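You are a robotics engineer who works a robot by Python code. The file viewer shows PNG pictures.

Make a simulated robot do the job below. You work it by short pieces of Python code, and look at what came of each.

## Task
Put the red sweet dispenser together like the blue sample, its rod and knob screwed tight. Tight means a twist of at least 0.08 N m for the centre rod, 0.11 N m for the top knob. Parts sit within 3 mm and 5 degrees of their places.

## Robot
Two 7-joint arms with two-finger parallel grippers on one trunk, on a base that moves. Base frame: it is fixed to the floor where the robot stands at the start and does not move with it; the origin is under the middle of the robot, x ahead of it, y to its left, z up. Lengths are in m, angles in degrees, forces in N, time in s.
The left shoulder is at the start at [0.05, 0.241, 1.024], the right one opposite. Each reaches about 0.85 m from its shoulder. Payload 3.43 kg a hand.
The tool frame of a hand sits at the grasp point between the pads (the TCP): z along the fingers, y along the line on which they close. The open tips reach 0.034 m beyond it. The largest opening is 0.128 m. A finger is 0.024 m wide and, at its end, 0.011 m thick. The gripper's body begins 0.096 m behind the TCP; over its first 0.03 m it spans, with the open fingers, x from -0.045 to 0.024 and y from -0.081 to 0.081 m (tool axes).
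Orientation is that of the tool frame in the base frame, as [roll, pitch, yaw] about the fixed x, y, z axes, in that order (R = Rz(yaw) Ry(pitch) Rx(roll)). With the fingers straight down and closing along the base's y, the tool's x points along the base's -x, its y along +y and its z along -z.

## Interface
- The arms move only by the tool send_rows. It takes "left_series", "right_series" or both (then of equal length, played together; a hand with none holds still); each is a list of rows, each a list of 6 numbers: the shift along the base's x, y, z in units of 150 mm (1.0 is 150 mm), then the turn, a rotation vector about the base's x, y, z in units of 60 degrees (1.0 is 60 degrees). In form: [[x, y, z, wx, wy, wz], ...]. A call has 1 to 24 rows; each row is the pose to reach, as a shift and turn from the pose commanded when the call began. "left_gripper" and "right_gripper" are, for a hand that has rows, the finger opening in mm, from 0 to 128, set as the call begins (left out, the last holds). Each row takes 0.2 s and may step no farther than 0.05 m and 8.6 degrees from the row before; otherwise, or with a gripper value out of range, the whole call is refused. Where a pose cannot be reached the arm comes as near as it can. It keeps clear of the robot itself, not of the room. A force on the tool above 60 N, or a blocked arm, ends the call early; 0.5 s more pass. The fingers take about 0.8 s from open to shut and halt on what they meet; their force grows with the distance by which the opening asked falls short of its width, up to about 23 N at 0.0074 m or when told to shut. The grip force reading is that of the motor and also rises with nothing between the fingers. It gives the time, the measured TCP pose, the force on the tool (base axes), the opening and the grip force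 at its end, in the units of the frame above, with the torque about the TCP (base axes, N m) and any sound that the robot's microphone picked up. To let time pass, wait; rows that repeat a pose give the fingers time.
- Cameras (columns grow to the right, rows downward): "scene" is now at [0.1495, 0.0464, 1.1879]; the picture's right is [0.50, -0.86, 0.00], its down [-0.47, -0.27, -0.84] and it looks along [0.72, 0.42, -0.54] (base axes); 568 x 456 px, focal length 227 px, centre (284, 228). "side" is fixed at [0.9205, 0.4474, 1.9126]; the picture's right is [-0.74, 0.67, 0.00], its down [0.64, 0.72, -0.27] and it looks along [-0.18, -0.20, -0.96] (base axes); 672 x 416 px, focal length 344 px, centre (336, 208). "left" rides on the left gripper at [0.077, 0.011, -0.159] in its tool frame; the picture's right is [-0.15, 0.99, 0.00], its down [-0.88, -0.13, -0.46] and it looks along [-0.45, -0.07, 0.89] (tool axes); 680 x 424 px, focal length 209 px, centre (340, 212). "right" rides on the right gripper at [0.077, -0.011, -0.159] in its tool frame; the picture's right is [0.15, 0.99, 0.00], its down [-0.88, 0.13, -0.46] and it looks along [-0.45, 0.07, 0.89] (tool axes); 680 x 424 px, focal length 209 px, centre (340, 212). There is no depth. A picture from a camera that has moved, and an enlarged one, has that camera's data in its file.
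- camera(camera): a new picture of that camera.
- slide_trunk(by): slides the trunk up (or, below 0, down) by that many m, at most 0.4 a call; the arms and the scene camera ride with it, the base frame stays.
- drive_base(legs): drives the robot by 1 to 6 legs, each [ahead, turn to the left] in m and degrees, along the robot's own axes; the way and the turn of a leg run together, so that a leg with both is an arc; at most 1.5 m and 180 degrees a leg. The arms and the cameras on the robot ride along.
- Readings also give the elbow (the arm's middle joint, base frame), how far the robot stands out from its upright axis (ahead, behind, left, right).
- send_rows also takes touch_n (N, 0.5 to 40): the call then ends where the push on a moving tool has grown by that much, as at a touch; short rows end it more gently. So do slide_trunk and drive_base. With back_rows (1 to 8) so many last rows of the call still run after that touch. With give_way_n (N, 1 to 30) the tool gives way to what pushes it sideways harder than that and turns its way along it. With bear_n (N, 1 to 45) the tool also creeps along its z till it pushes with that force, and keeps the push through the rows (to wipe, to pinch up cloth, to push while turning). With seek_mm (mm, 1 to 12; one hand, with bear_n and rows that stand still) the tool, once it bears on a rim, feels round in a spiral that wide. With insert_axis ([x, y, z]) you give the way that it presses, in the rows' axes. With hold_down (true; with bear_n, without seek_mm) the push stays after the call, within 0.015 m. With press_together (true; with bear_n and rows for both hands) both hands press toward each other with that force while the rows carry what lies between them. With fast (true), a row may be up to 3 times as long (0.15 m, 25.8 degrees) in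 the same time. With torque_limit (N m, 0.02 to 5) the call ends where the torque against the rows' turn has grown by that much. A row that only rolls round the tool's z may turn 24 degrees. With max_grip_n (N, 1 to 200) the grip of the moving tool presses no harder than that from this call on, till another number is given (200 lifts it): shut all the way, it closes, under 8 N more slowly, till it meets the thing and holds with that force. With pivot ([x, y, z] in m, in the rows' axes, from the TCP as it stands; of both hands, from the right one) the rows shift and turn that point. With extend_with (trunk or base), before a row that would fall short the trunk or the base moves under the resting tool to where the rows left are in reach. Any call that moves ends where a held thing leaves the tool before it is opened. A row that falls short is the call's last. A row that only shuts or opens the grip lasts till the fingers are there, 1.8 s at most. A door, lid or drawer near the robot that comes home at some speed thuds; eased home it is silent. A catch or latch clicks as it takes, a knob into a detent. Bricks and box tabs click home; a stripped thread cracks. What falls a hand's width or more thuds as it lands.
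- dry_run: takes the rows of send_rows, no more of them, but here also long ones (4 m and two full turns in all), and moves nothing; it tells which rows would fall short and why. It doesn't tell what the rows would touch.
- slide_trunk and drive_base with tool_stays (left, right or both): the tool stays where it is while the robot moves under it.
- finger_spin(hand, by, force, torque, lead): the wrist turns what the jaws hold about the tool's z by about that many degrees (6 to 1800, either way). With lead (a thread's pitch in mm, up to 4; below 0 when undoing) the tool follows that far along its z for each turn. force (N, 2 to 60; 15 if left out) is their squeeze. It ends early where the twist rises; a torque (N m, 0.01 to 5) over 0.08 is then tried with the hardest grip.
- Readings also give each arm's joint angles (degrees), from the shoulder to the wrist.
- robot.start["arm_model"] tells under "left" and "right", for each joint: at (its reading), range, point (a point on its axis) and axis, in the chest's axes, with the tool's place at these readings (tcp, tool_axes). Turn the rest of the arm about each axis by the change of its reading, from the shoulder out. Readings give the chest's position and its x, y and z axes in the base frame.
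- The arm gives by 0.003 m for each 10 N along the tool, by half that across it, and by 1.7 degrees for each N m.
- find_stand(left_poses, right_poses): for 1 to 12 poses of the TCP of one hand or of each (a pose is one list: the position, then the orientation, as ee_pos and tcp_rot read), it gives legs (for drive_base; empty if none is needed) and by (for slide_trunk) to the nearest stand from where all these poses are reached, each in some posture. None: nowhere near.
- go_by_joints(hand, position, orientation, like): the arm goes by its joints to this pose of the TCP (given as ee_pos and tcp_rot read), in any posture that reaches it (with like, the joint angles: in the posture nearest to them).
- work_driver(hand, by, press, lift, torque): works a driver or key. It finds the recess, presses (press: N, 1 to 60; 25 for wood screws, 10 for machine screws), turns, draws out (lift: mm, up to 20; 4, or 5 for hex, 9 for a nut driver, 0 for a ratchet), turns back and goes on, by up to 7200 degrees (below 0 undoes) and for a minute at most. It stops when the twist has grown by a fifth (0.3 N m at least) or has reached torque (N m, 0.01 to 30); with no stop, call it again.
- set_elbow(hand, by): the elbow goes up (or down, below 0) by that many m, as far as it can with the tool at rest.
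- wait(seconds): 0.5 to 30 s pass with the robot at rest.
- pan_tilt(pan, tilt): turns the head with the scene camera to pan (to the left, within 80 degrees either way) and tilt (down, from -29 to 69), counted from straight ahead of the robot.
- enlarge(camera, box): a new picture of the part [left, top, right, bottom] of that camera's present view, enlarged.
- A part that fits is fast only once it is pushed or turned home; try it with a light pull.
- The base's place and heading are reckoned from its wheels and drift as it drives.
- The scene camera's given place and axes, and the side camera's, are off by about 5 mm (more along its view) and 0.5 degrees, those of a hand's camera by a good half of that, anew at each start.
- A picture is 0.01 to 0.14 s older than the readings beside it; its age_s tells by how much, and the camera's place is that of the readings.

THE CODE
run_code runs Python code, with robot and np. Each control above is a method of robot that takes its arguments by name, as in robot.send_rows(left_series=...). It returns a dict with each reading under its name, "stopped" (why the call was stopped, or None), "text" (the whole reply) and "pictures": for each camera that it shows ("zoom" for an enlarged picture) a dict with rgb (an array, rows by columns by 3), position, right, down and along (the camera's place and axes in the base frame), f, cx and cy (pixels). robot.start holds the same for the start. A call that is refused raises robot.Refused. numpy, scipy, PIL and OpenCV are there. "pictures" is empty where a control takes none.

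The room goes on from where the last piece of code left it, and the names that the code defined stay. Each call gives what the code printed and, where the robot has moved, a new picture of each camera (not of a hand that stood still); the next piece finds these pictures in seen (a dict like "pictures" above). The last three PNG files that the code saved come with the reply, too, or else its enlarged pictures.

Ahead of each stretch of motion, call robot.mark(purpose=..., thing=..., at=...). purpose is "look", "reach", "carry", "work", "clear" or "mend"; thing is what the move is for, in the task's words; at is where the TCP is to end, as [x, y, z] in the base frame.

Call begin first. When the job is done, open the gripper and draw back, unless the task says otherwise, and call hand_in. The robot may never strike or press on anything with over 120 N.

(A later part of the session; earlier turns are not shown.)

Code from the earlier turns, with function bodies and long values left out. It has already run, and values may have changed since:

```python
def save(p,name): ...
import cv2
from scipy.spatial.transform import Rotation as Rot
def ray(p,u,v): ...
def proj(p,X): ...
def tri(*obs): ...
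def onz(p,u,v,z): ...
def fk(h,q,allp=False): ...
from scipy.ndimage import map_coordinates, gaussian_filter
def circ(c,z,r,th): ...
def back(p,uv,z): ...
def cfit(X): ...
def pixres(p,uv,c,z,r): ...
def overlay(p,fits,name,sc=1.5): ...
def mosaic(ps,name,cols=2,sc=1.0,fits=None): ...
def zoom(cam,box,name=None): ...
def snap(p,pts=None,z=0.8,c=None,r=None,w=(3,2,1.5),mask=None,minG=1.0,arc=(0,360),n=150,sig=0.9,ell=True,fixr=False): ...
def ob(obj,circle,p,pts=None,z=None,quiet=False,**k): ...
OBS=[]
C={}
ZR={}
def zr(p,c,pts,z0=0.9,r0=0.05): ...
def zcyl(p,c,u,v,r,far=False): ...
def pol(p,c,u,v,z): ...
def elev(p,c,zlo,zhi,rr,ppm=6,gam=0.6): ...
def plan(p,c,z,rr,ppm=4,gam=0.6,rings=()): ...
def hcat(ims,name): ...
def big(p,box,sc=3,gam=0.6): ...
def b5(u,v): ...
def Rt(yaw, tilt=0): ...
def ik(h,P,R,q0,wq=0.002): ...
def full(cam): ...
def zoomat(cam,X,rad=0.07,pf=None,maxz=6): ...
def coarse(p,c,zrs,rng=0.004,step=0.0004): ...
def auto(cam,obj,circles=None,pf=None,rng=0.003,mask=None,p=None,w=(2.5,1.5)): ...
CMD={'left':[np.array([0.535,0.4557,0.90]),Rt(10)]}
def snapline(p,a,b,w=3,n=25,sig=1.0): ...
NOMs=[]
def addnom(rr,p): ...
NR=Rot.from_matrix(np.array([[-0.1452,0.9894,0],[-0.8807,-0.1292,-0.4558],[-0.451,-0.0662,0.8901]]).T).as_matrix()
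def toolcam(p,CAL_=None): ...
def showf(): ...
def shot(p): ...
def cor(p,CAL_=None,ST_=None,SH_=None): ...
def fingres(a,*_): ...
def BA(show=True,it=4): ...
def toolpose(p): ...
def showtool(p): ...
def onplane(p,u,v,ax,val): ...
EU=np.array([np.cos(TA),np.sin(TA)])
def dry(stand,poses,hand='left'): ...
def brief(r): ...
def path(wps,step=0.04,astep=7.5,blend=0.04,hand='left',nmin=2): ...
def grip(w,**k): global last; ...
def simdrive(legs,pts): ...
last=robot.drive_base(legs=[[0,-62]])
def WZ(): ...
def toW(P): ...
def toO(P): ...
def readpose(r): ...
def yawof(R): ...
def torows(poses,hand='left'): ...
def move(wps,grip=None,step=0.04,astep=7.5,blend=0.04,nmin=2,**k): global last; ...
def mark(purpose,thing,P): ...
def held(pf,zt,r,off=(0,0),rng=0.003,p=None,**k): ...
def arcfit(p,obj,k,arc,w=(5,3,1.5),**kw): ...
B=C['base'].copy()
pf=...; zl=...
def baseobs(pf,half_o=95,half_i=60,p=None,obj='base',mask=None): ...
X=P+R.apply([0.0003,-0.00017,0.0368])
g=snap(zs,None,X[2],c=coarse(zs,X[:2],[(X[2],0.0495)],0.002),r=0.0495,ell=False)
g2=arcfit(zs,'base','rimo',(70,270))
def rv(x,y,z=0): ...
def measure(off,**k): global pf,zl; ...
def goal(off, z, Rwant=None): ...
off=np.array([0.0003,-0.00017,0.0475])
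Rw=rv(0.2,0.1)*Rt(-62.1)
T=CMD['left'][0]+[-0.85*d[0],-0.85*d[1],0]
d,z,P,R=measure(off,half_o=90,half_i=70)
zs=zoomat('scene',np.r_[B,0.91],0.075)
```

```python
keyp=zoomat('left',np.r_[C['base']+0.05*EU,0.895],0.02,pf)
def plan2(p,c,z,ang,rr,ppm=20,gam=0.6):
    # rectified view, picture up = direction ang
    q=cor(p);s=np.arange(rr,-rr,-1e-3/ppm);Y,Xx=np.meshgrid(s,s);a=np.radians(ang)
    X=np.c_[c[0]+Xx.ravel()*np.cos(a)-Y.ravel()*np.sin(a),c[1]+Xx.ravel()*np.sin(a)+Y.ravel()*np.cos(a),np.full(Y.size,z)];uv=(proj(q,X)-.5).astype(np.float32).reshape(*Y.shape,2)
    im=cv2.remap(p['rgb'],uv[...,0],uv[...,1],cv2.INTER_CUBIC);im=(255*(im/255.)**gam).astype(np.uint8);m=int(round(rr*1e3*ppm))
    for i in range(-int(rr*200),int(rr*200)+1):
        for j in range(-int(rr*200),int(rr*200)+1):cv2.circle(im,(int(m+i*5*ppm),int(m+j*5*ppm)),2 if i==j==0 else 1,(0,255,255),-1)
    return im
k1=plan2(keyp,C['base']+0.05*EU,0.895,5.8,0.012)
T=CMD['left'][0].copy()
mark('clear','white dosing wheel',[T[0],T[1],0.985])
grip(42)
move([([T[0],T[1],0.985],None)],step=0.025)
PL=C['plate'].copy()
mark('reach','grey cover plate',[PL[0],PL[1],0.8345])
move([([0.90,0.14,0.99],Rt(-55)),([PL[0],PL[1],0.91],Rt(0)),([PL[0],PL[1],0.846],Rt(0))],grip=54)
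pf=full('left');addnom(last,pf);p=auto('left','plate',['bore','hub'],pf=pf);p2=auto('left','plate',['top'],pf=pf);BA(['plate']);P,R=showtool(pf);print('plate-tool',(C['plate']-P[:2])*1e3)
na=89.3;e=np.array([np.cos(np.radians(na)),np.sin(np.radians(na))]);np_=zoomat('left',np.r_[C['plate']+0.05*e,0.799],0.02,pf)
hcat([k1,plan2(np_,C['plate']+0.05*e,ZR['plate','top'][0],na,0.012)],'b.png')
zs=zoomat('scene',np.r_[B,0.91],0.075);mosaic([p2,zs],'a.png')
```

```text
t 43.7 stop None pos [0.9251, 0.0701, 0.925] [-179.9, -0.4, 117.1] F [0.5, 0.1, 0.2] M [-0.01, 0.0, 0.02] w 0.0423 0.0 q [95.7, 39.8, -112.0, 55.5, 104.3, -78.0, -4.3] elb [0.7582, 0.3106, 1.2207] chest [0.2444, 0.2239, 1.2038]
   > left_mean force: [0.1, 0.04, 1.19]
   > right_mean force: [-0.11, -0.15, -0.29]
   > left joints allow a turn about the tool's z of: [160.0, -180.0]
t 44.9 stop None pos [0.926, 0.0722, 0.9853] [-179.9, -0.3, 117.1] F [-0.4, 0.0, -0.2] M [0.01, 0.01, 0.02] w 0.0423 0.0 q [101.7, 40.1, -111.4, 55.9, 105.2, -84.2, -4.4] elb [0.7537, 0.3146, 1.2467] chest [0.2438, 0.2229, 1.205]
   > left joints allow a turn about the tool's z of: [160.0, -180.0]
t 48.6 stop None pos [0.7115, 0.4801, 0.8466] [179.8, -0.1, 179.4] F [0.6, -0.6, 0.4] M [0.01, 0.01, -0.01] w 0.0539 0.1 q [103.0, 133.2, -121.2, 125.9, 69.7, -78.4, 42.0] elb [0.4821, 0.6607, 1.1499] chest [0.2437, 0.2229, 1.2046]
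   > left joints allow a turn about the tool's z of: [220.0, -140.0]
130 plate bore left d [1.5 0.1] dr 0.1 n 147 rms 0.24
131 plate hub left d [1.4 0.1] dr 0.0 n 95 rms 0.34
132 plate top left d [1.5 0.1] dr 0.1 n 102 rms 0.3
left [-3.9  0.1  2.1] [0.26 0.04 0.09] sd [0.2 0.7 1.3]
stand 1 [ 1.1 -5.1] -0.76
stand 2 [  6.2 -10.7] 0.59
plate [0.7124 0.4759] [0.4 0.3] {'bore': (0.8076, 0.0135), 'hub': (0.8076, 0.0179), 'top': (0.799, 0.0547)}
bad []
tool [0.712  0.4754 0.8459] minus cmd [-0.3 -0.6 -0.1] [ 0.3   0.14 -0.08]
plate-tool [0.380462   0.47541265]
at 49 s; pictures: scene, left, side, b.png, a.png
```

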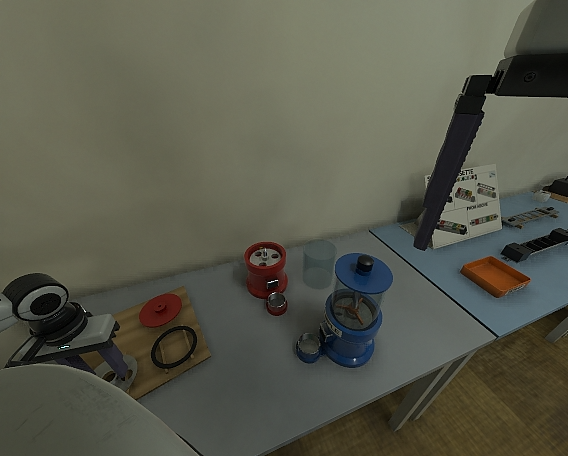

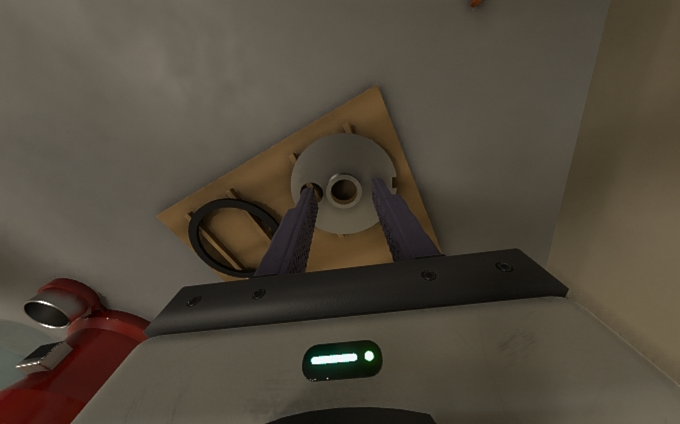

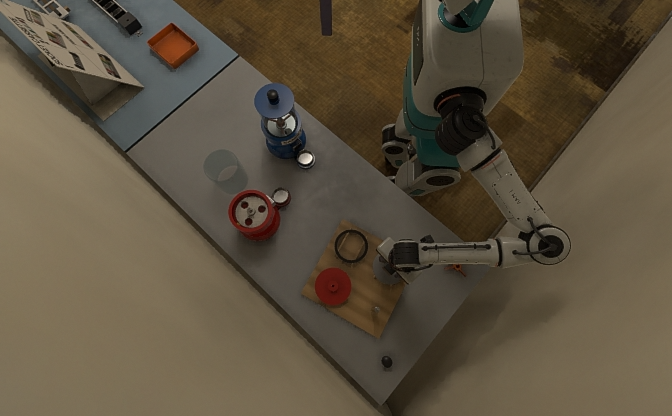

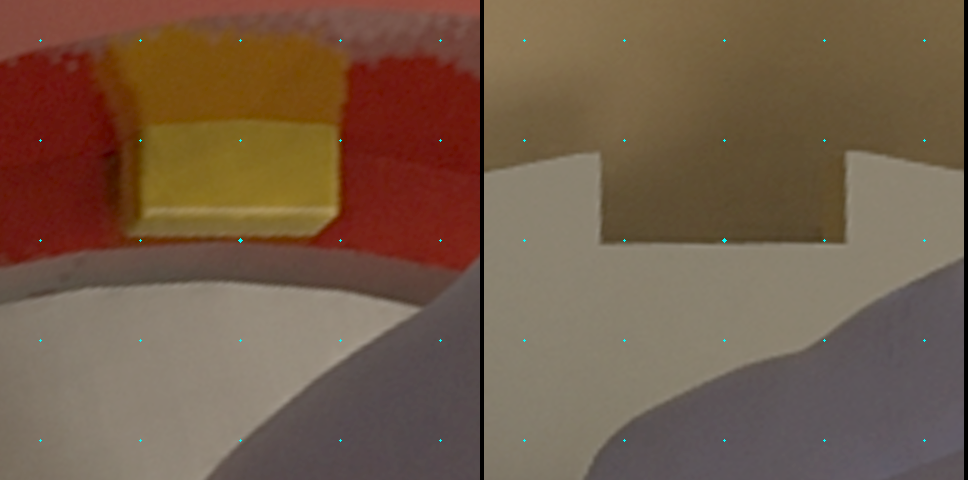

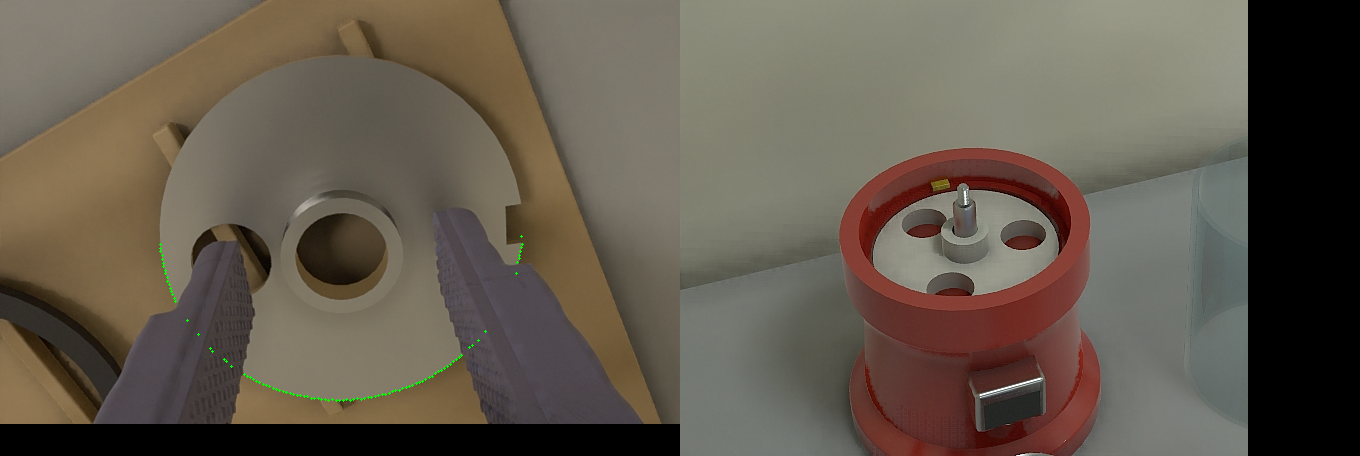

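```python
T=CMD['left'][0]+[0.0003,0.0003,0]
move([([T[0],T[1],0.8343],rv(-0.2,-0.1)*CMD['left'][1])],step=0.01)
pf=full('left');p=auto('left','plate',['bore'],pf=pf);p2=auto('left','plate',['top'],pf=pf);BA(False);P,R=showtool(pf);print('plate-tool',(C['plate']-P[:2])*1e3);Ppick,Rpick=P,R
grip(0)
B=C['base'].copy()
if 0.031<last['left_grip_width']<0.038:
    mark('carry','grey cover plate into the red base, notch on the key',[B[0],B[1],0.930])
    Rw=Rt(-83.5)
    move([([T[0],T[1],0.90],None),([0.86,0.20,0.998],Rt(-70)),([B[0],B[1]-0.0008,0.998],Rw),([B[0],B[1]-0.0008,0.953],None)])
    pf=full('left');zt=Ppick[2]-ZR['plate','bore'][0]
    f=held(pf,zt,ZR['plate','bore'][1]);f2=held(pf,Ppick[2]-ZR['plate','top'][0],ZR['plate','top'][1])
    off=f2['tool']+[0,0,0.003]
    d,z,P,R=measure(off,half_o=90,half_i=0)
    zs=zoomat('scene',np.r_[B,0.91],0.075)
    mosaic([zl,zs],'a.png')
```

```text
t 49.5 stop None pos [0.7116, 0.4791, 0.8324] [-179.8, 0.1, 179.5] F [0.5, -0.2, -0.5] M [0.02, -0.04, 0.02] w 0.0539 0.0 q [103.2, 133.0, -123.6, 124.9, 68.4, -75.9, 41.9] elb [0.4847, 0.6595, 1.1486] chest [0.2437, 0.2229, 1.2046]
   > left joints allow a turn about the tool's z of: [220.0, -140.0]
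133 plate bore left d [-1.   0.6] dr -0.0 n 147 rms 0.25
134 plate top left d [-1.   0.7] dr -0.1 n 100 rms 0.34
tool [0.7124 0.476  0.8341] minus cmd [-0.2 -0.4 -0.2] [ 0.02 -0.08 -0.09]
plate-tool [-0.01012446 -0.00443748]
t 50.2 stop None pos [0.7116, 0.4791, 0.8323] [-179.9, 0.0, 179.5] F [-1.0, -0.2, -0.3] M [-0.01, -0.01, 0.02] w 0.0354 22.9 q [103.2, 133.0, -123.7, 124.9, 68.4, -75.9, 41.9] elb [0.4847, 0.6595, 1.1486] chest [0.2438, 0.2229, 1.2046]
   > left_mean force: [0.37, -0.03, -0.02]
   > right_mean force: [0.31, -0.04, 0.23]
   > left joints allow a turn about the tool's z of: [220.0, -140.0]
t 54.2 stop None pos [0.9243, 0.0692, 0.9538] [179.9, 0.1, 95.8] F [0.1, 0.1, -1.5] M [0.01, 0.01, 0.02] w 0.0354 23.1 q [95.5, 41.6, -104.6, 57.3, 99.3, -82.9, -24.3] elb [0.7567, 0.3206, 1.224] chest [0.2447, 0.2228, 1.2036]
   > left joints allow a turn about the tool's z of: [140.0, -200.0]
held at given depth [-0.48 -0.1  26.74] by size [-0.28 -0.08 26.25] r 0.01359 n 144 rms 0.3
held at given depth [-0.46 -0.06 35.35] by size [-0.35 -0.05 35.08] r 0.05484 n 115 rms 0.27
135 rimo d [ 0.65 -0.11] 128 0.33
tool [0.9306 0.0705 0.9536] minus cmd [0.2 0.2 0.6] [-0.03 -0.17 -0.25]
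part - axis mm [ 0.2  -1.07] part z 0.9153
at 54 s; pictures: scene, left, side, a.png
```

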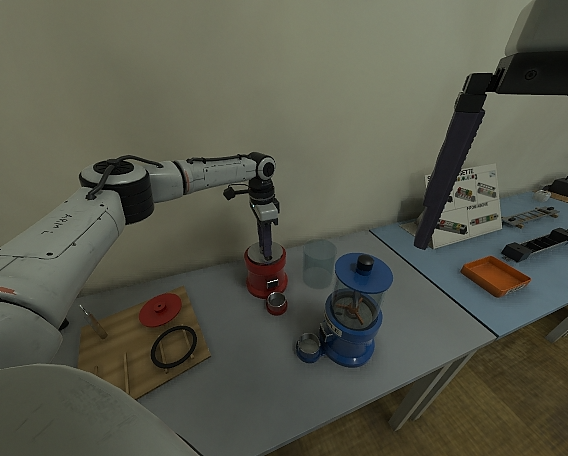

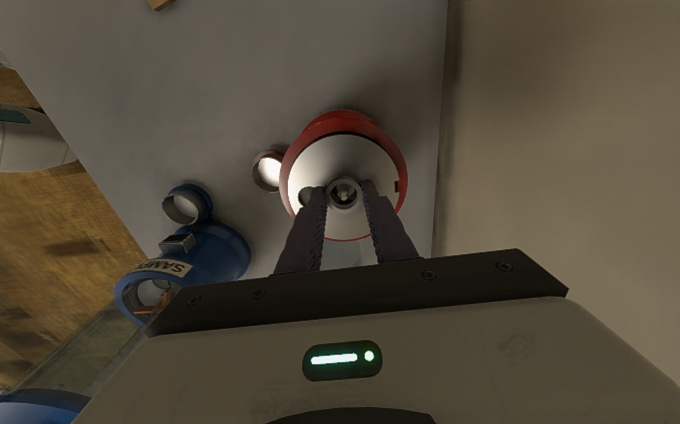

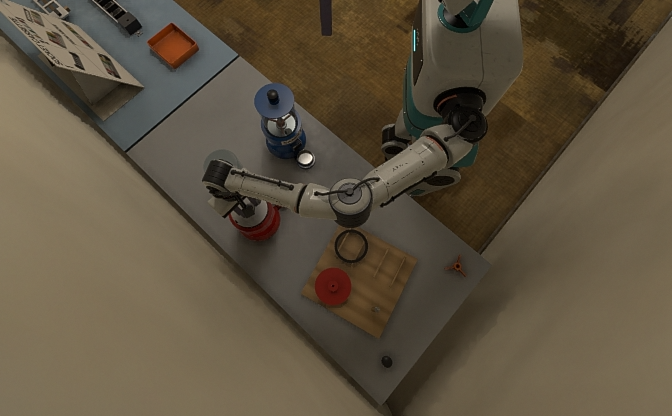

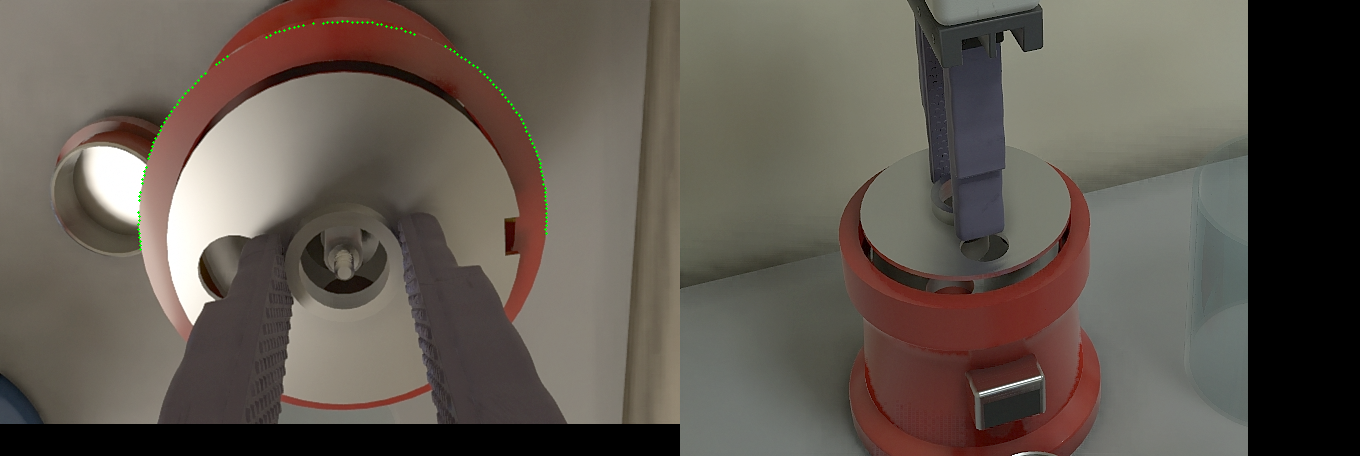

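```python
np_=zoomat('left',np.r_[C['base']+0.05*EU,0.918],0.02,pf);k1=plan2(np_,C['base']+d+0.05*EU,z+0.003,5.8,0.012)
row=k1[205:230].astype(float).mean(0)[:,1];g=np.diff(gaussian_filter(row,2));e1,e2=g.argmin(),g.argmax();ang=np.degrees((240-(e1+e2)/2)/20/52);print('notch edges',e1,e2,'angle err',ang)
if abs(ang)<3 and 220<e2-e1<270:
    T=CMD['left'][0]+[-0.85*d[0],-0.85*d[1],0];Rw=rv(0,0.1,-ang)*CMD['left'][1]
    move([(T+[0,0,-0.003],Rw),(T+[0,0,0.8903-z],None)],step=0.004,touch_n=5,blend=0.0005)
    d,z,P,R=measure(off,half_o=90,half_i=70)
    np_=zoomat('left',np.r_[C['base']+0.05*EU,0.895],0.02,pf);k2=plan2(np_,C['base']+0.05*EU,0.895,5.8,0.012)
    zs=zoomat('scene',np.r_[B,0.91],0.075);mosaic([zl,zs],'a.png');hcat([k1,k2],'b.png')
else: hcat([k1],'b.png')
```

```text
notch edges 119 364 angle err -0.08263814352848411
t 56.2 stop None pos [0.9254, 0.0724, 0.9302] [180.0, 0.0, 95.8] F [1.3, 0.9, 3.0] M [0.03, 0.15, 0.01] w 0.0354 22.8 q [92.7, 41.6, -104.3, 56.9, 98.7, -80.7, -24.5] elb [0.7592, 0.3189, 1.2087] chest [0.2444, 0.2231, 1.2037]
   > left joints allow a turn about the tool's z of: [140.0, -200.0]
136 rimo d [-1.01 -0.39] 134 0.37
137 rimi d [-1.02 -0.34] 124 0.32
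tool [0.93   0.0719 0.9304] minus cmd [-0.2  0.7  2.4] [-0.15 -0.11 -0.25]
part - axis mm [-0.3   0.31] part z 0.8921
at 56 s; pictures: scene, left, side, a.png, b.png
```

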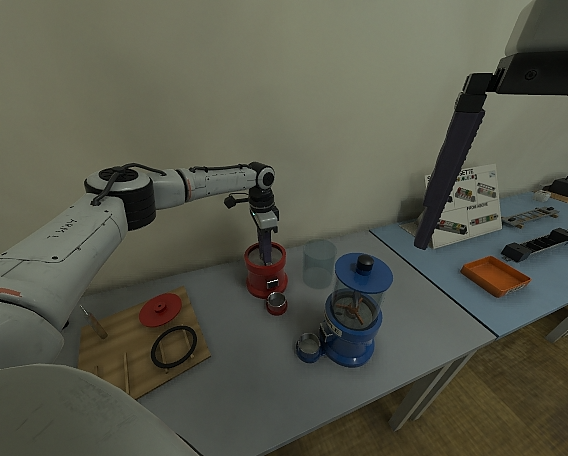

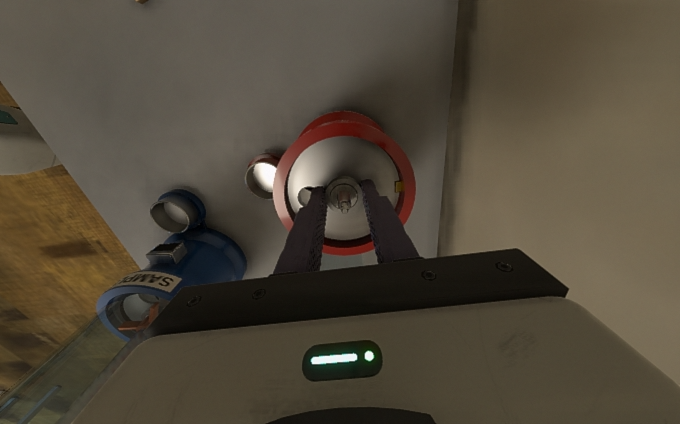

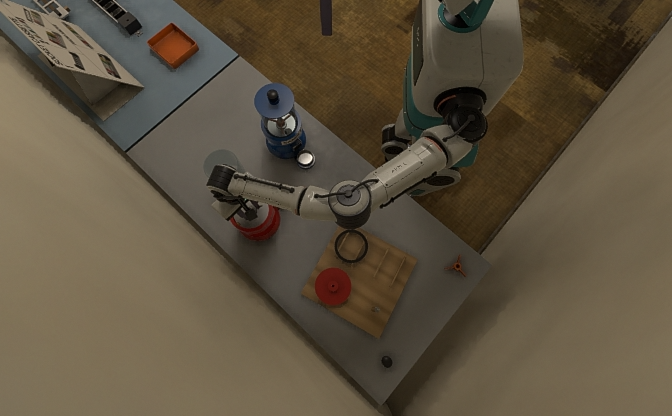

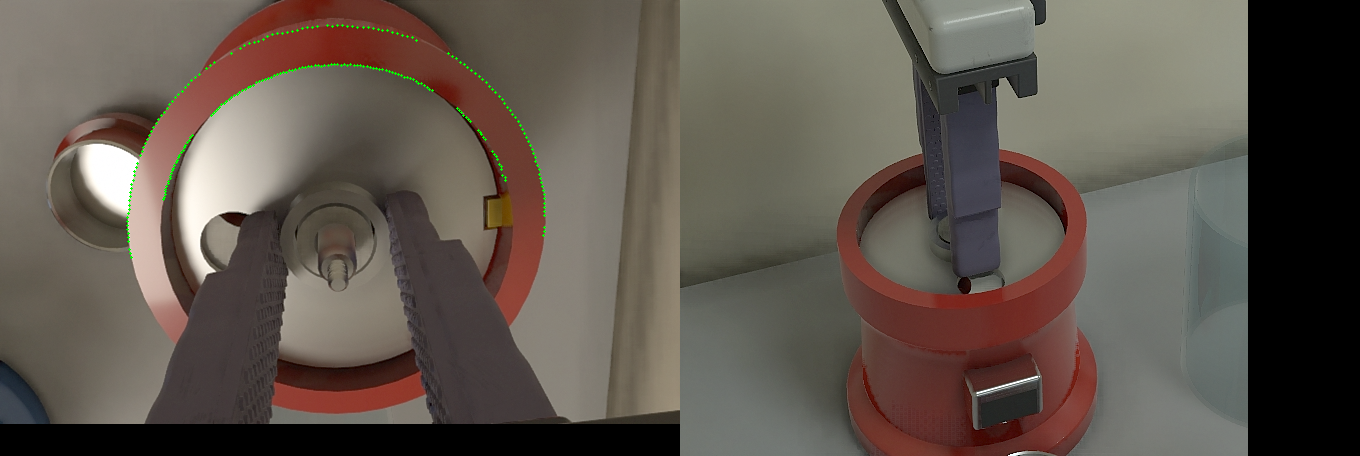

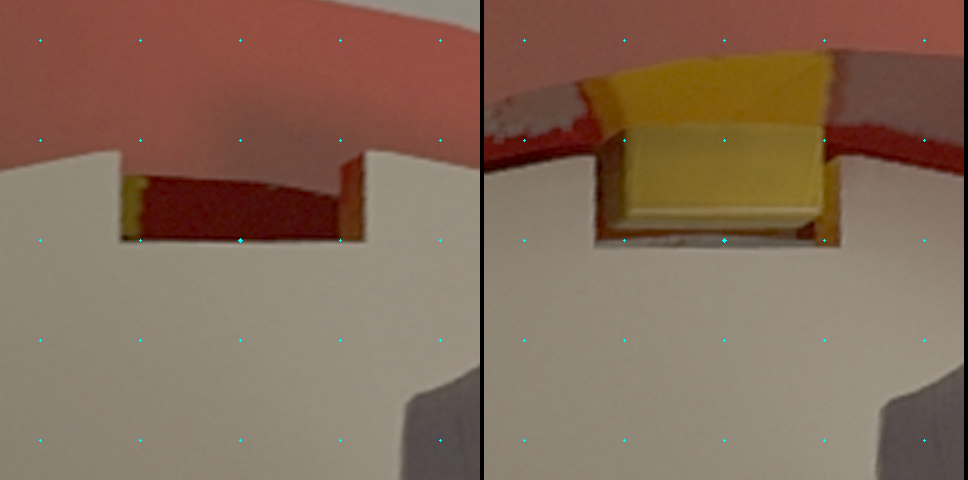

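```python
T=CMD['left'][0].copy()
mark('clear','grey cover plate',[T[0],T[1],0.985])
grip(52)
move([([T[0],T[1],0.985],None)],step=0.025)
G=C['ring'].copy()
mark('reach','black seal ring',[G[0],G[1],0.8305])
move([([0.90,0.13,0.99],Rt(-65)),([G[0],G[1],0.90],Rt(-10)),([G[0],G[1],0.842],Rt(-10))],grip=124)
pf=full('left');addnom(last,pf);p=auto('left','ring',pf=pf);BA(['ring']);P,R=showtool(pf);print('ring-tool',(C['ring']-P[:2])*1e3)
zs=auto('scene','base');mosaic([p,zs],'a.png')
print(np.mean([n[0] for n in NOMs],0),np.std([n[0] for n in NOMs],0),len(NOMs),np.degrees(Rot.from_matrix([n[1]@NR.T for n in NOMs]).as_rotvec()).mean(0))
```

```text
t 57.4 stop None pos [0.9251, 0.0723, 0.9301] [180.0, 0.0, 95.8] F [-0.3, 0.8, 0.0] M [0.03, 0.01, -0.01] w 0.0521 0.1 q [92.8, 41.7, -104.3, 57.2, 98.6, -80.6, -24.3] elb [0.758, 0.3186, 1.2099] chest [0.2447, 0.223, 1.2036]
   > left_mean force: [0.17, -0.05, 0.15]
   > right_mean force: [-0.03, 0.25, 0.12]
   > left joints allow a turn about the tool's z of: [140.0, -200.0]
t 58.7 stop None pos [0.9249, 0.0713, 0.9854] [179.9, 0.0, 95.8] F [-0.5, -0.2, 0.0] M [0.0, 0.01, 0.02] w 0.0521 0.0 q [97.7, 42.1, -101.9, 57.6, 98.4, -87.2, -24.2] elb [0.759, 0.3255, 1.2327] chest [0.2447, 0.223, 1.2036]
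   > left joints allow a turn about the tool's z of: [140.0, -200.0]
t 61.9 stop None pos [0.7558, 0.3456, 0.8409] [180.0, 0.0, 169.3] F [-0.7, 0.7, -0.9] M [0.0, -0.02, 0.0] w 0.1236 0.0 q [94.6, 100.1, -120.3, 122.0, 75.0, -68.7, 59.6] elb [0.6438, 0.5984, 1.1915] chest [0.2431, 0.2233, 1.204]
   > left joints allow a turn about the tool's z of: [230.0, -110.0]
138 ring out left d [-0.   0.2] dr -0.1 n 150 rms 0.24
139 ring in left d [-0.1  0.2] dr -0.0 n 120 rms 0.32
left [-4.   0.   2.1] [0.26 0.05 0.07] sd [0.2 0.7 1.3]
stand 1 [ 1.1 -4.8] -0.76
stand 2 [  6.5 -10.8] 0.59
ring [0.7591 0.3441] [0.3 0.3] {'in': (0.8008, 0.0458), 'out': (0.8008, 0.0547)}
bad []
tool [0.7577 0.3425 0.8427] minus cmd [-1.4 -1.5  0.7] [-0.03 -0.03 -0.01]
ring-tool [1.42703489 1.55257062]
140 base rimo scene d [0.6 0.1] dr -0.0 n 150 rms 0.23
141 base rimi scene d [0.6 0.1] dr 0.0 n 150 rms 0.24
[ 0.07758165  0.01151247 -0.15928573] [0.00095477 0.00101538 0.00085628] 15 [-0.02205844  0.00850541  0.05877735]
at 62 s; pictures: scene, left, side, a.png
```

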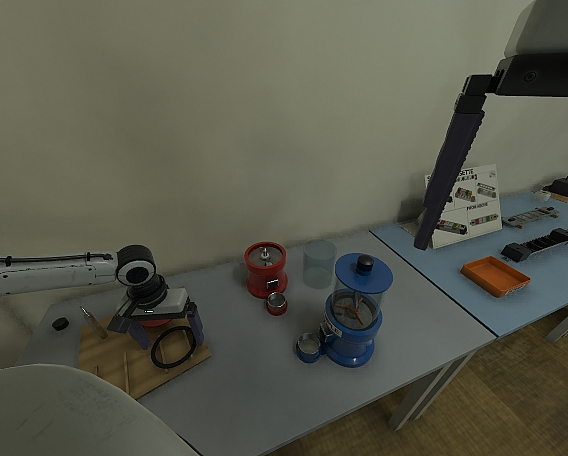

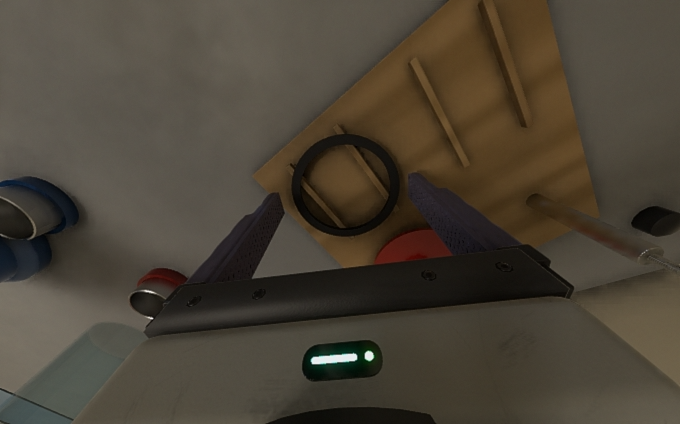

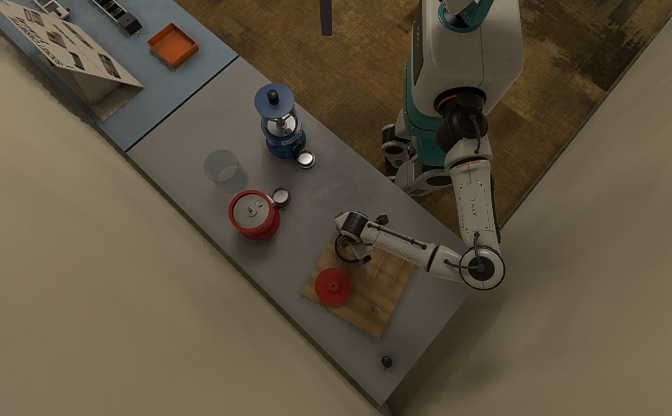

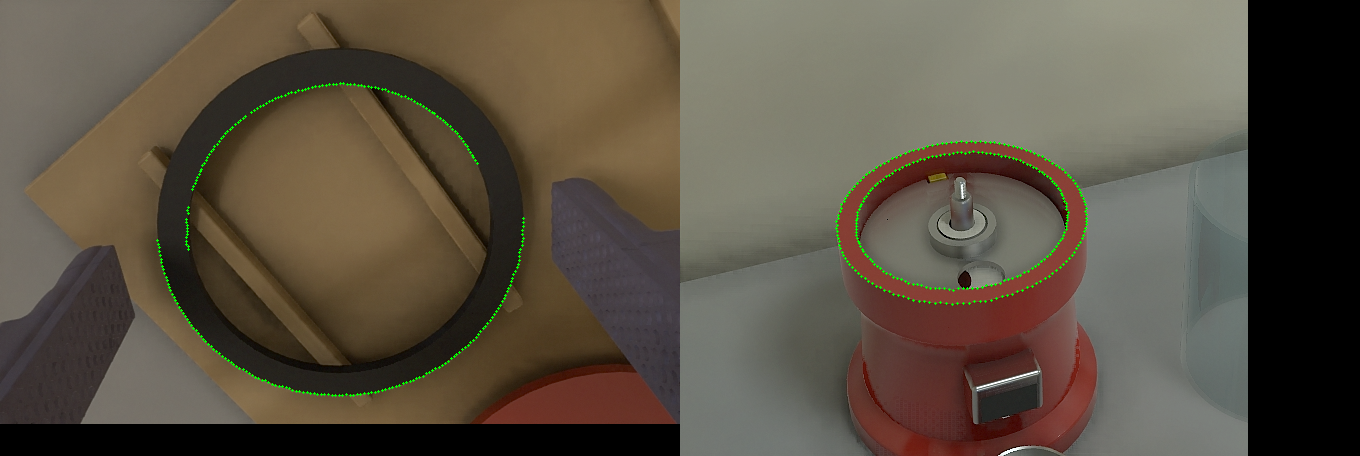

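```python
NP=np.array([0.0773,0.0113,-0.1592]);NR=rv(-0.02,0.005,0.05).as_matrix()@NR;BA(['ring','base']);showf();P,R=showtool(pf)
e=C['ring']-P[:2];zt=ZR['ring','out'][0]+0.029
T=CMD['left'][0]+[0.6*e[0],0.6*e[1],0]
move([([T[0],T[1],zt-0.0003],None)],step=0.01)
pf=full('left');p=auto('left','ring',pf=pf);BA(False);P,R=showtool(pf);print('ring-tool',(C['ring']-P[:2])*1e3,'ring top depth',P[2]-ZR['ring','out'][0]);Ppick,Rpick=P,R
zs=zoomat('scene',np.r_[C['ring'],0.80],0.075);zr_=zoomat('right',np.r_[C['ring'],0.80],0.075)
mosaic([zs,zr_],'a.png')
```

```text
left [-3.8  0.2  2.6] [0.26 0.04 0.08] sd [0.2 0.7 1.3]
stand 1 [ 1.2 -4.9] -0.76
stand 2 [  6.4 -10.6] 0.59
base [0.9305 0.071 ] [0.4 0.4] {'rimi': (0.9077, 0.0558), 'rimo': (0.9077, 0.0659)}
ring [0.7594 0.3441] [0.3 0.3] {'in': (0.8004, 0.0458), 'out': (0.8005, 0.0547)}
bad []
-1 tip [  9.9 -64.1  32.5] [ -9.5 -64.1  32.5]
-1 far [-11.5 -64.1  27.7] [-11.5 -64.1 -13.9]
-1 near [ 12.  -64.1  25.3] [ 12.4 -64.1 -49.1]
1 tip [10.  64.1 32.5] [-9.7 64.1 32.3]
1 far [-11.3  64.1  27.6] [-11.4  64.1 -29.3]
1 near [11.1 64.1 25.2] [ 13.5  64.1 -69.5]
tool [0.7582 0.3425 0.8422] minus cmd [-0.9 -1.6  0.2] [-0.06 -0.03  0.04]
t 62.5 stop None pos [0.7584, 0.3469, 0.829] [180.0, 0.0, 169.3] F [0.4, -0.3, -0.2] M [-0.01, 0.02, 0.04] w 0.1236 0.0 q [93.2, 98.9, -121.7, 120.5, 74.2, -66.0, 59.7] elb [0.6483, 0.595, 1.1907] chest [0.2432, 0.2233, 1.204]
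   > left joints allow a turn about the tool's z of: [230.0, -110.0]
142 ring out left d [0.2 1.3] dr -0.2 n 150 rms 0.22
143 ring in left d [0.1 1.3] dr -0.2 n 123 rms 0.3
tool [0.7601 0.3447 0.8298] minus cmd [ 0.3 -0.3  0.6] [-0.1  -0.04 -0.04]
ring-tool [-0.64619524 -0.56648055] ring top depth 0.02948635890317719
at 63 s; pictures: scene, left, side, a.png
```

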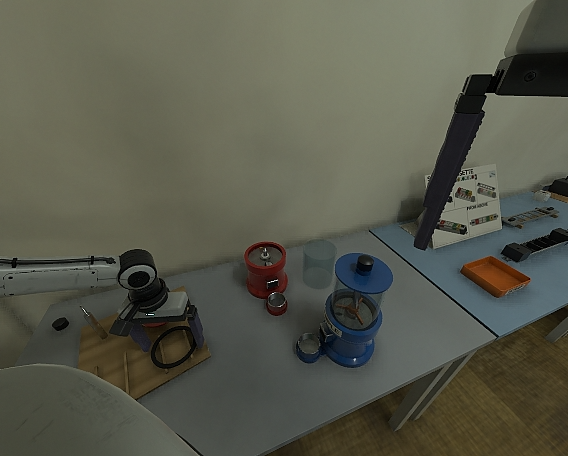

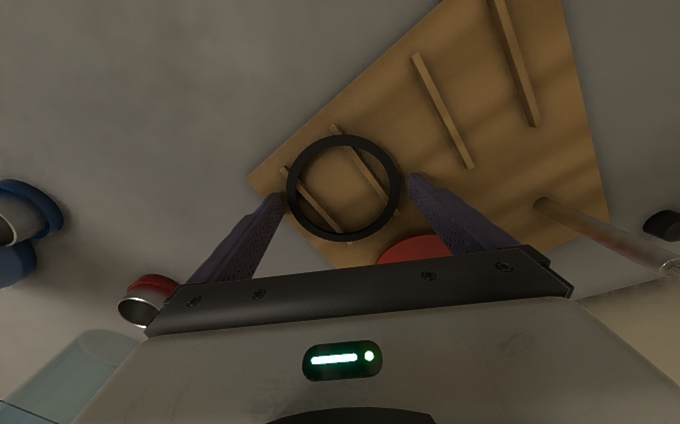

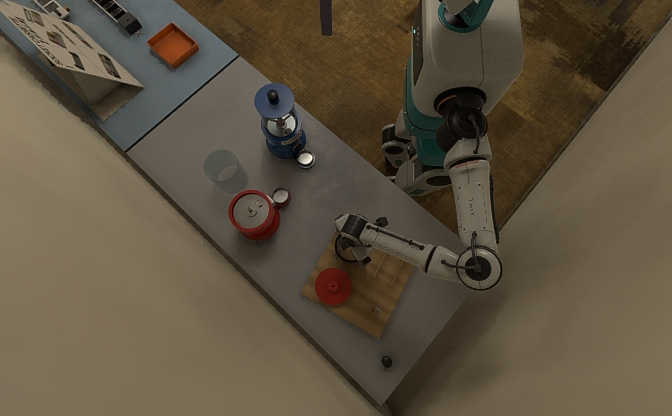

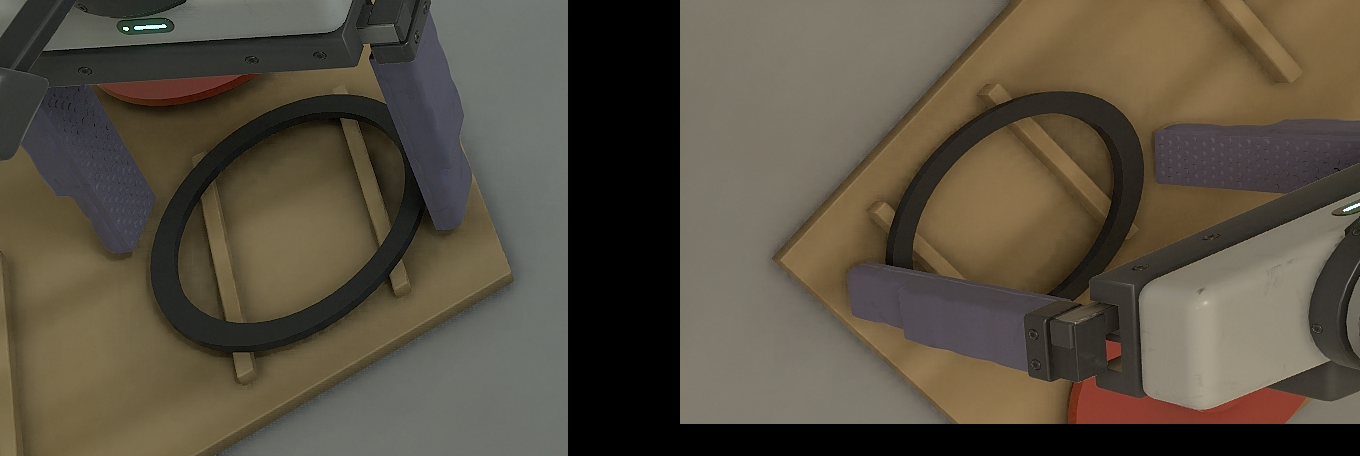

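```python
grip(0,max_grip_n=14)
B=C['base'].copy();T=CMD['left'][0].copy()
def heldring():
    global pf
    pf=full('left');P,R=toolpose(pf);a=yawof(R)[2]
    f=held(pf,0.0295,ZR['ring','out'][1],arc=(a-70,a+70),fixr=True);f2=held(pf,0.0295,ZR['ring','in'][1],p=f['p'],arc=(a+110,a+250),fixr=True,rng=0.0012)
    return f,f2
if 0.105<last['left_grip_width']<0.112:
    mark('carry','black seal ring into the red base',[B[0],B[1],0.941])
    move([(T+[0,0,0.02],None)],step=0.01)
    f,f2=heldring();zs=zoomat('scene',np.r_[C['ring'],0.82],0.075);mosaic([f['p'],zs],'a.png',fits=[f,f2])
```

```text
t 63.7 stop None pos [0.7577, 0.3475, 0.829] [180.0, 0.0, 169.2] F [0.4, -1.1, 1.0] M [-0.03, -0.01, -0.01] w 0.1084 12.4 q [93.2, 98.8, -121.6, 120.5, 74.2, -66.0, 59.8] elb [0.6495, 0.5952, 1.1925] chest [0.2431, 0.2233, 1.204]
   > left_mean force: [0.16, 0.03, 0.08]
   > right_mean force: [-0.01, -0.15, -0.05]
   > left joints allow a turn about the tool's z of: [230.0, -110.0]
t 65.0 stop None pos [0.7581, 0.3462, 0.8495] [180.0, 0.0, 169.2] F [-0.1, -0.1, 0.4] M [0.01, 0.0, 0.0] w 0.1084 12.0 q [94.1, 100.6, -118.4, 122.2, 75.8, -70.0, 58.8] elb [0.642, 0.602, 1.1929] chest [0.2432, 0.2233, 1.204]
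   > left joints allow a turn about the tool's z of: [230.0, -110.0]
held at given depth [ 0.28 -0.05 29.5 ] by size [ 0.28 -0.05 29.5 ] r 0.05474 n 150 rms 0.24
held at given depth [ 6.00e-01 -2.00e-02  2.95e+01] by size [ 6.00e-01 -2.00e-02  2.95e+01] r 0.04585 n 134 rms 0.35
at 65 s; pictures: scene, left, side, a.png
```

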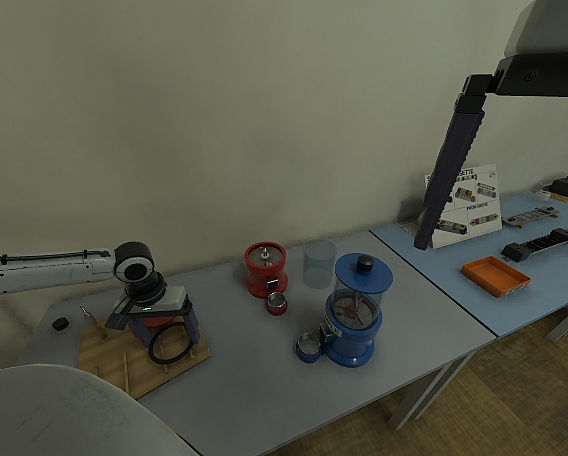

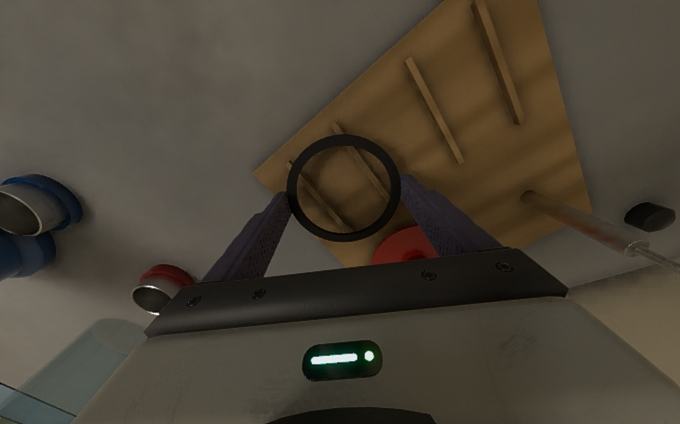

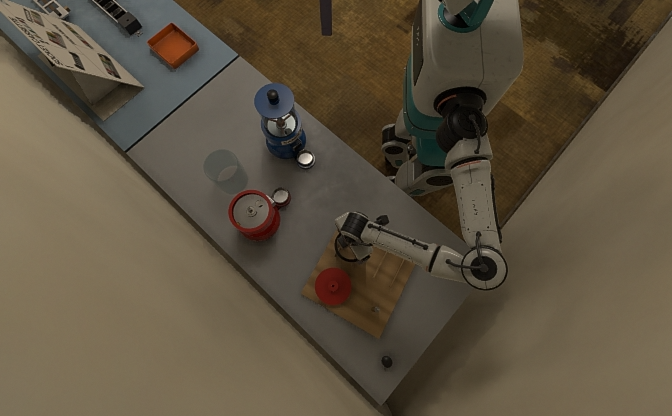

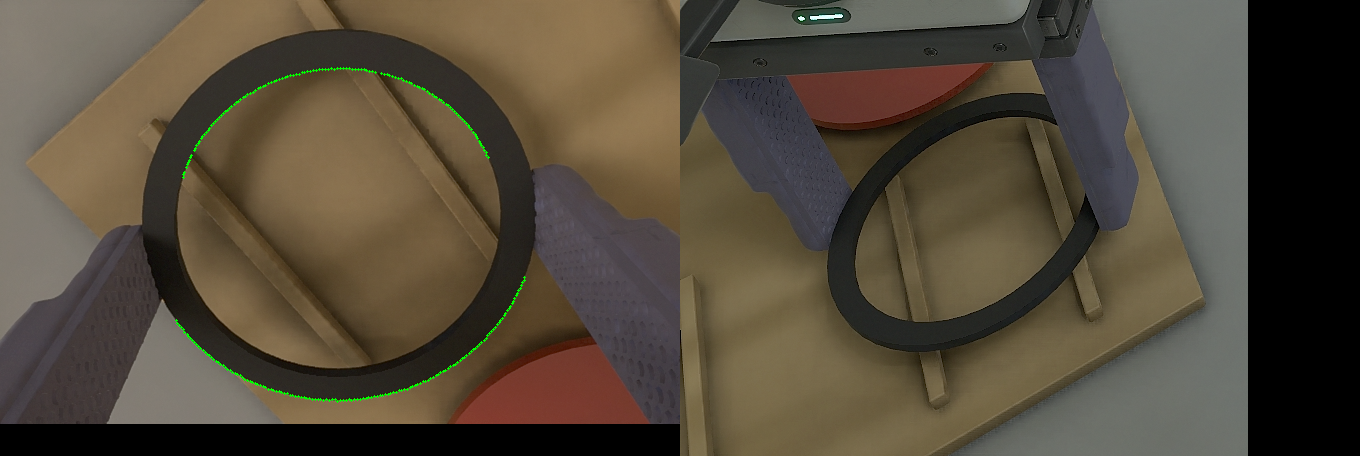

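```python
off=np.array([0.0004,0,0.0345])
move([([T[0]+0.01,T[1]-0.015,0.92],None),([0.87,0.17,0.99],None),([B[0]+0.0004,B[1],0.99],None),([B[0]+0.0004,B[1],0.949],None)],step=0.03,blend=0.03)
f,f2=heldring()
d,z,P,R=measure(off,half_o=75,half_i=0)
zs=zoomat('scene',np.r_[B,0.91],0.075);mosaic([zl,zs],'a.png')
g=snap(zs,None,z+0.005,c=C['base']+d,r=ZR['ring','in'][1],arc=(100,240),ell=False,fixr=True);g2=arcfit(zs,'base','rimo',(100,240));print('scene: ring - base',((g['c']-g2['c'])*1e3).round(2))
```

```text
t 68.6 stop None pos [0.925, 0.0705, 0.9485] [180.0, 0.0, 169.2] F [-0.8, -0.2, 0.2] M [0.02, 0.03, -0.01] w 0.1084 12.2 q [94.7, 41.5, -104.0, 57.1, 99.0, -82.8, 49.1] elb [0.7578, 0.3195, 1.2186] chest [0.2445, 0.2254, 1.2033]
   > left joints allow a turn about the tool's z of: [220.0, -120.0]
held at given depth [2.90e-01 1.00e-02 2.95e+01] by size [2.90e-01 1.00e-02 2.95e+01] r 0.05474 n 150 rms 0.22
held at given depth [ 5.80e-01 -1.00e-02  2.95e+01] by size [ 5.80e-01 -1.00e-02  2.95e+01] r 0.04585 n 136 rms 0.34
144 rimo d [1.59 0.06] 130 0.28
tool [0.9303 0.0701 0.9489] minus cmd [-0.6 -0.9 -0.1] [ 0.03  0.01 -0.14]
part - axis mm [-0.73 -0.86] part z 0.9144
base rimo d [0.41 0.17] 142 0.26
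scene: ring - base [-0.78 -0.83]
at 69 s; pictures: scene, left, side, a.png
```

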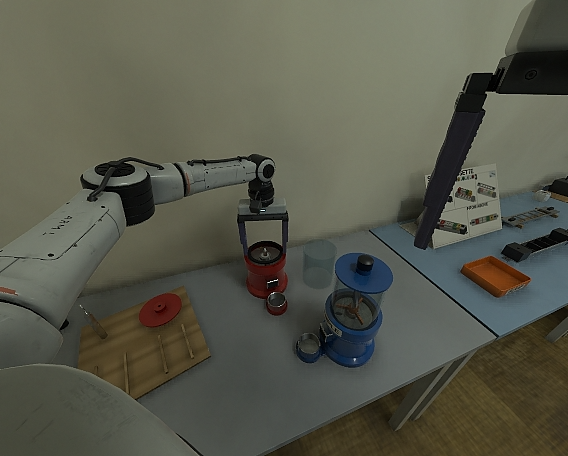

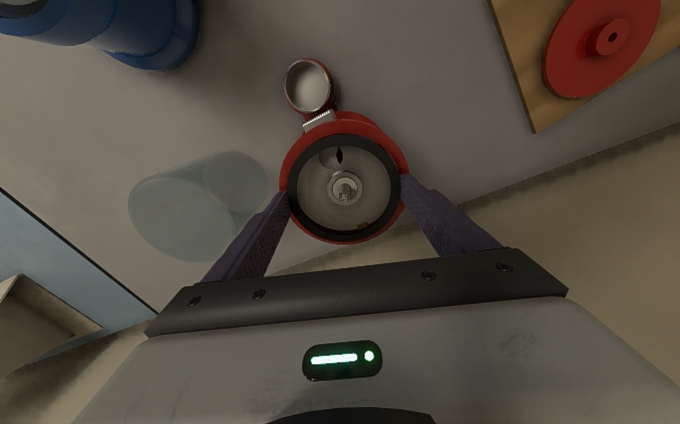

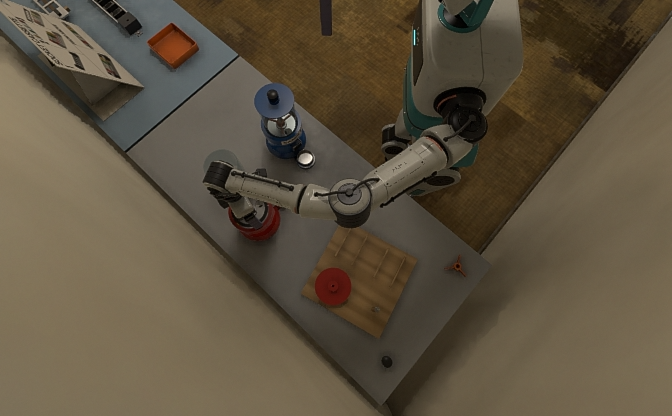

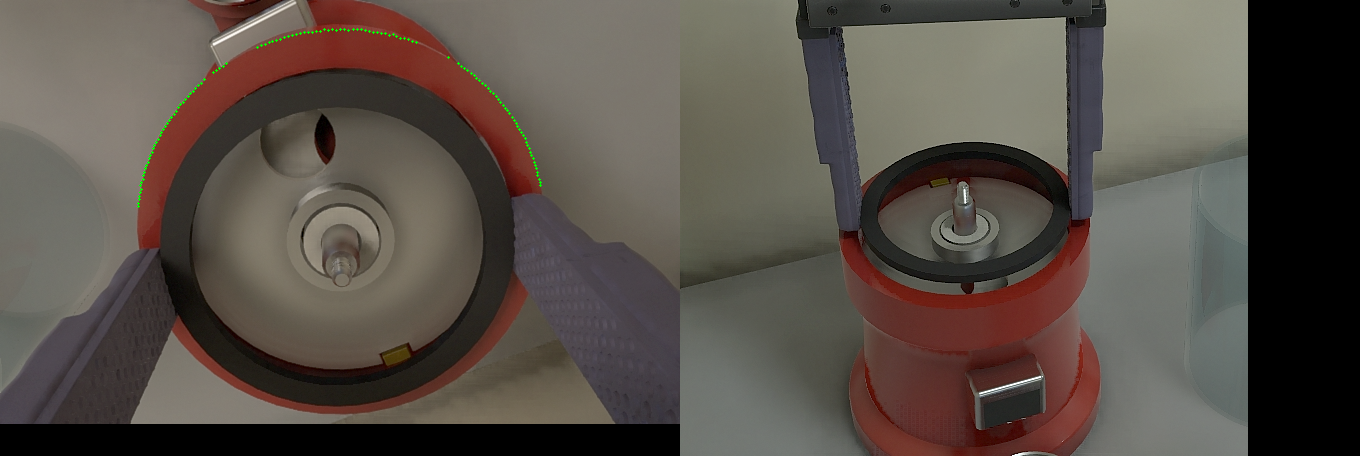

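```python
T=CMD['left'][0]+[-0.55*d[0],-0.45*d[1],0]
move([(T+[0,0,0.9095-z],None)],step=0.004)
d,z,P,R=measure(off,half_o=75,half_i=0)
if np.linalg.norm(d)<0.0008:
    T=CMD['left'][0]+[-0.7*d[0],-0.7*d[1],0]
    move([(T+[0,0,0.9048-z],None)],step=0.0015,touch_n=2.5)
    f,f2=heldring()
    d,z,P,R=measure(off,half_o=75,half_i=0)
zs=zoomat('scene',np.r_[B,0.91],0.075);mosaic([zl,zs],'a.png')
```

```text
t 69.3 stop None pos [0.9273, 0.0719, 0.9445] [180.0, 0.0, 169.2] F [-0.2, 0.4, 0.2] M [0.02, 0.02, -0.01] w 0.1084 12.5 q [94.2, 41.5, -104.0, 56.7, 98.9, -82.4, 48.8] elb [0.7581, 0.3156, 1.2169] chest [0.2445, 0.2255, 1.2033]
   > left joints allow a turn about the tool's z of: [220.0, -120.0]
145 rimo d [-0.89  0.43] 130 0.28
tool [0.9313 0.0707 0.9452] minus cmd [-0.1 -0.6  1.1] [-0.13 -0.09 -0.12]
part - axis mm [ 0.36 -0.33] part z 0.9107
t 70.8 stop stopped in row 5 (left hand): the force on the tool changed by as much as was asked; the commanded pose now lies on the row's line, as far along as the tool got pos [0.927, 0.0715, 0.9417] [180.0, 0.0, 169.2] F [-0.7, -0.3, -0.1] M [0.01, -0.04, 0.02] w 0.1084 12.1 q [93.9, 41.5, -103.9, 56.6, 98.7, -82.3, 48.8] elb [0.7572, 0.3172, 1.2136] chest [0.2444, 0.2255, 1.2033]
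   > left joints allow a turn about the tool's z of: [220.0, -120.0]
   > stopped in row 5 (left hand): the force on the tool changed by as much as was asked; the commanded pose now lies on the row's line, as far along as the tool got
held at given depth [ 0.38 -0.03 29.5 ] by size [ 0.38 -0.03 29.5 ] r 0.05474 n 150 rms 0.23
held at given depth [ 0.68  0.03 29.5 ] by size [ 0.68  0.03 29.5 ] r 0.04585 n 126 rms 0.33
146 rimo d [ 1.67 -0.12] 129 0.45
tool [0.9317 0.0712 0.9418] minus cmd [-0.9  0.9  0.1] [-0.09  0.01  0.15]
part - axis mm [0.65 0.1 ] part z 0.9073
at 71 s; pictures: scene, left, side, a.png
```

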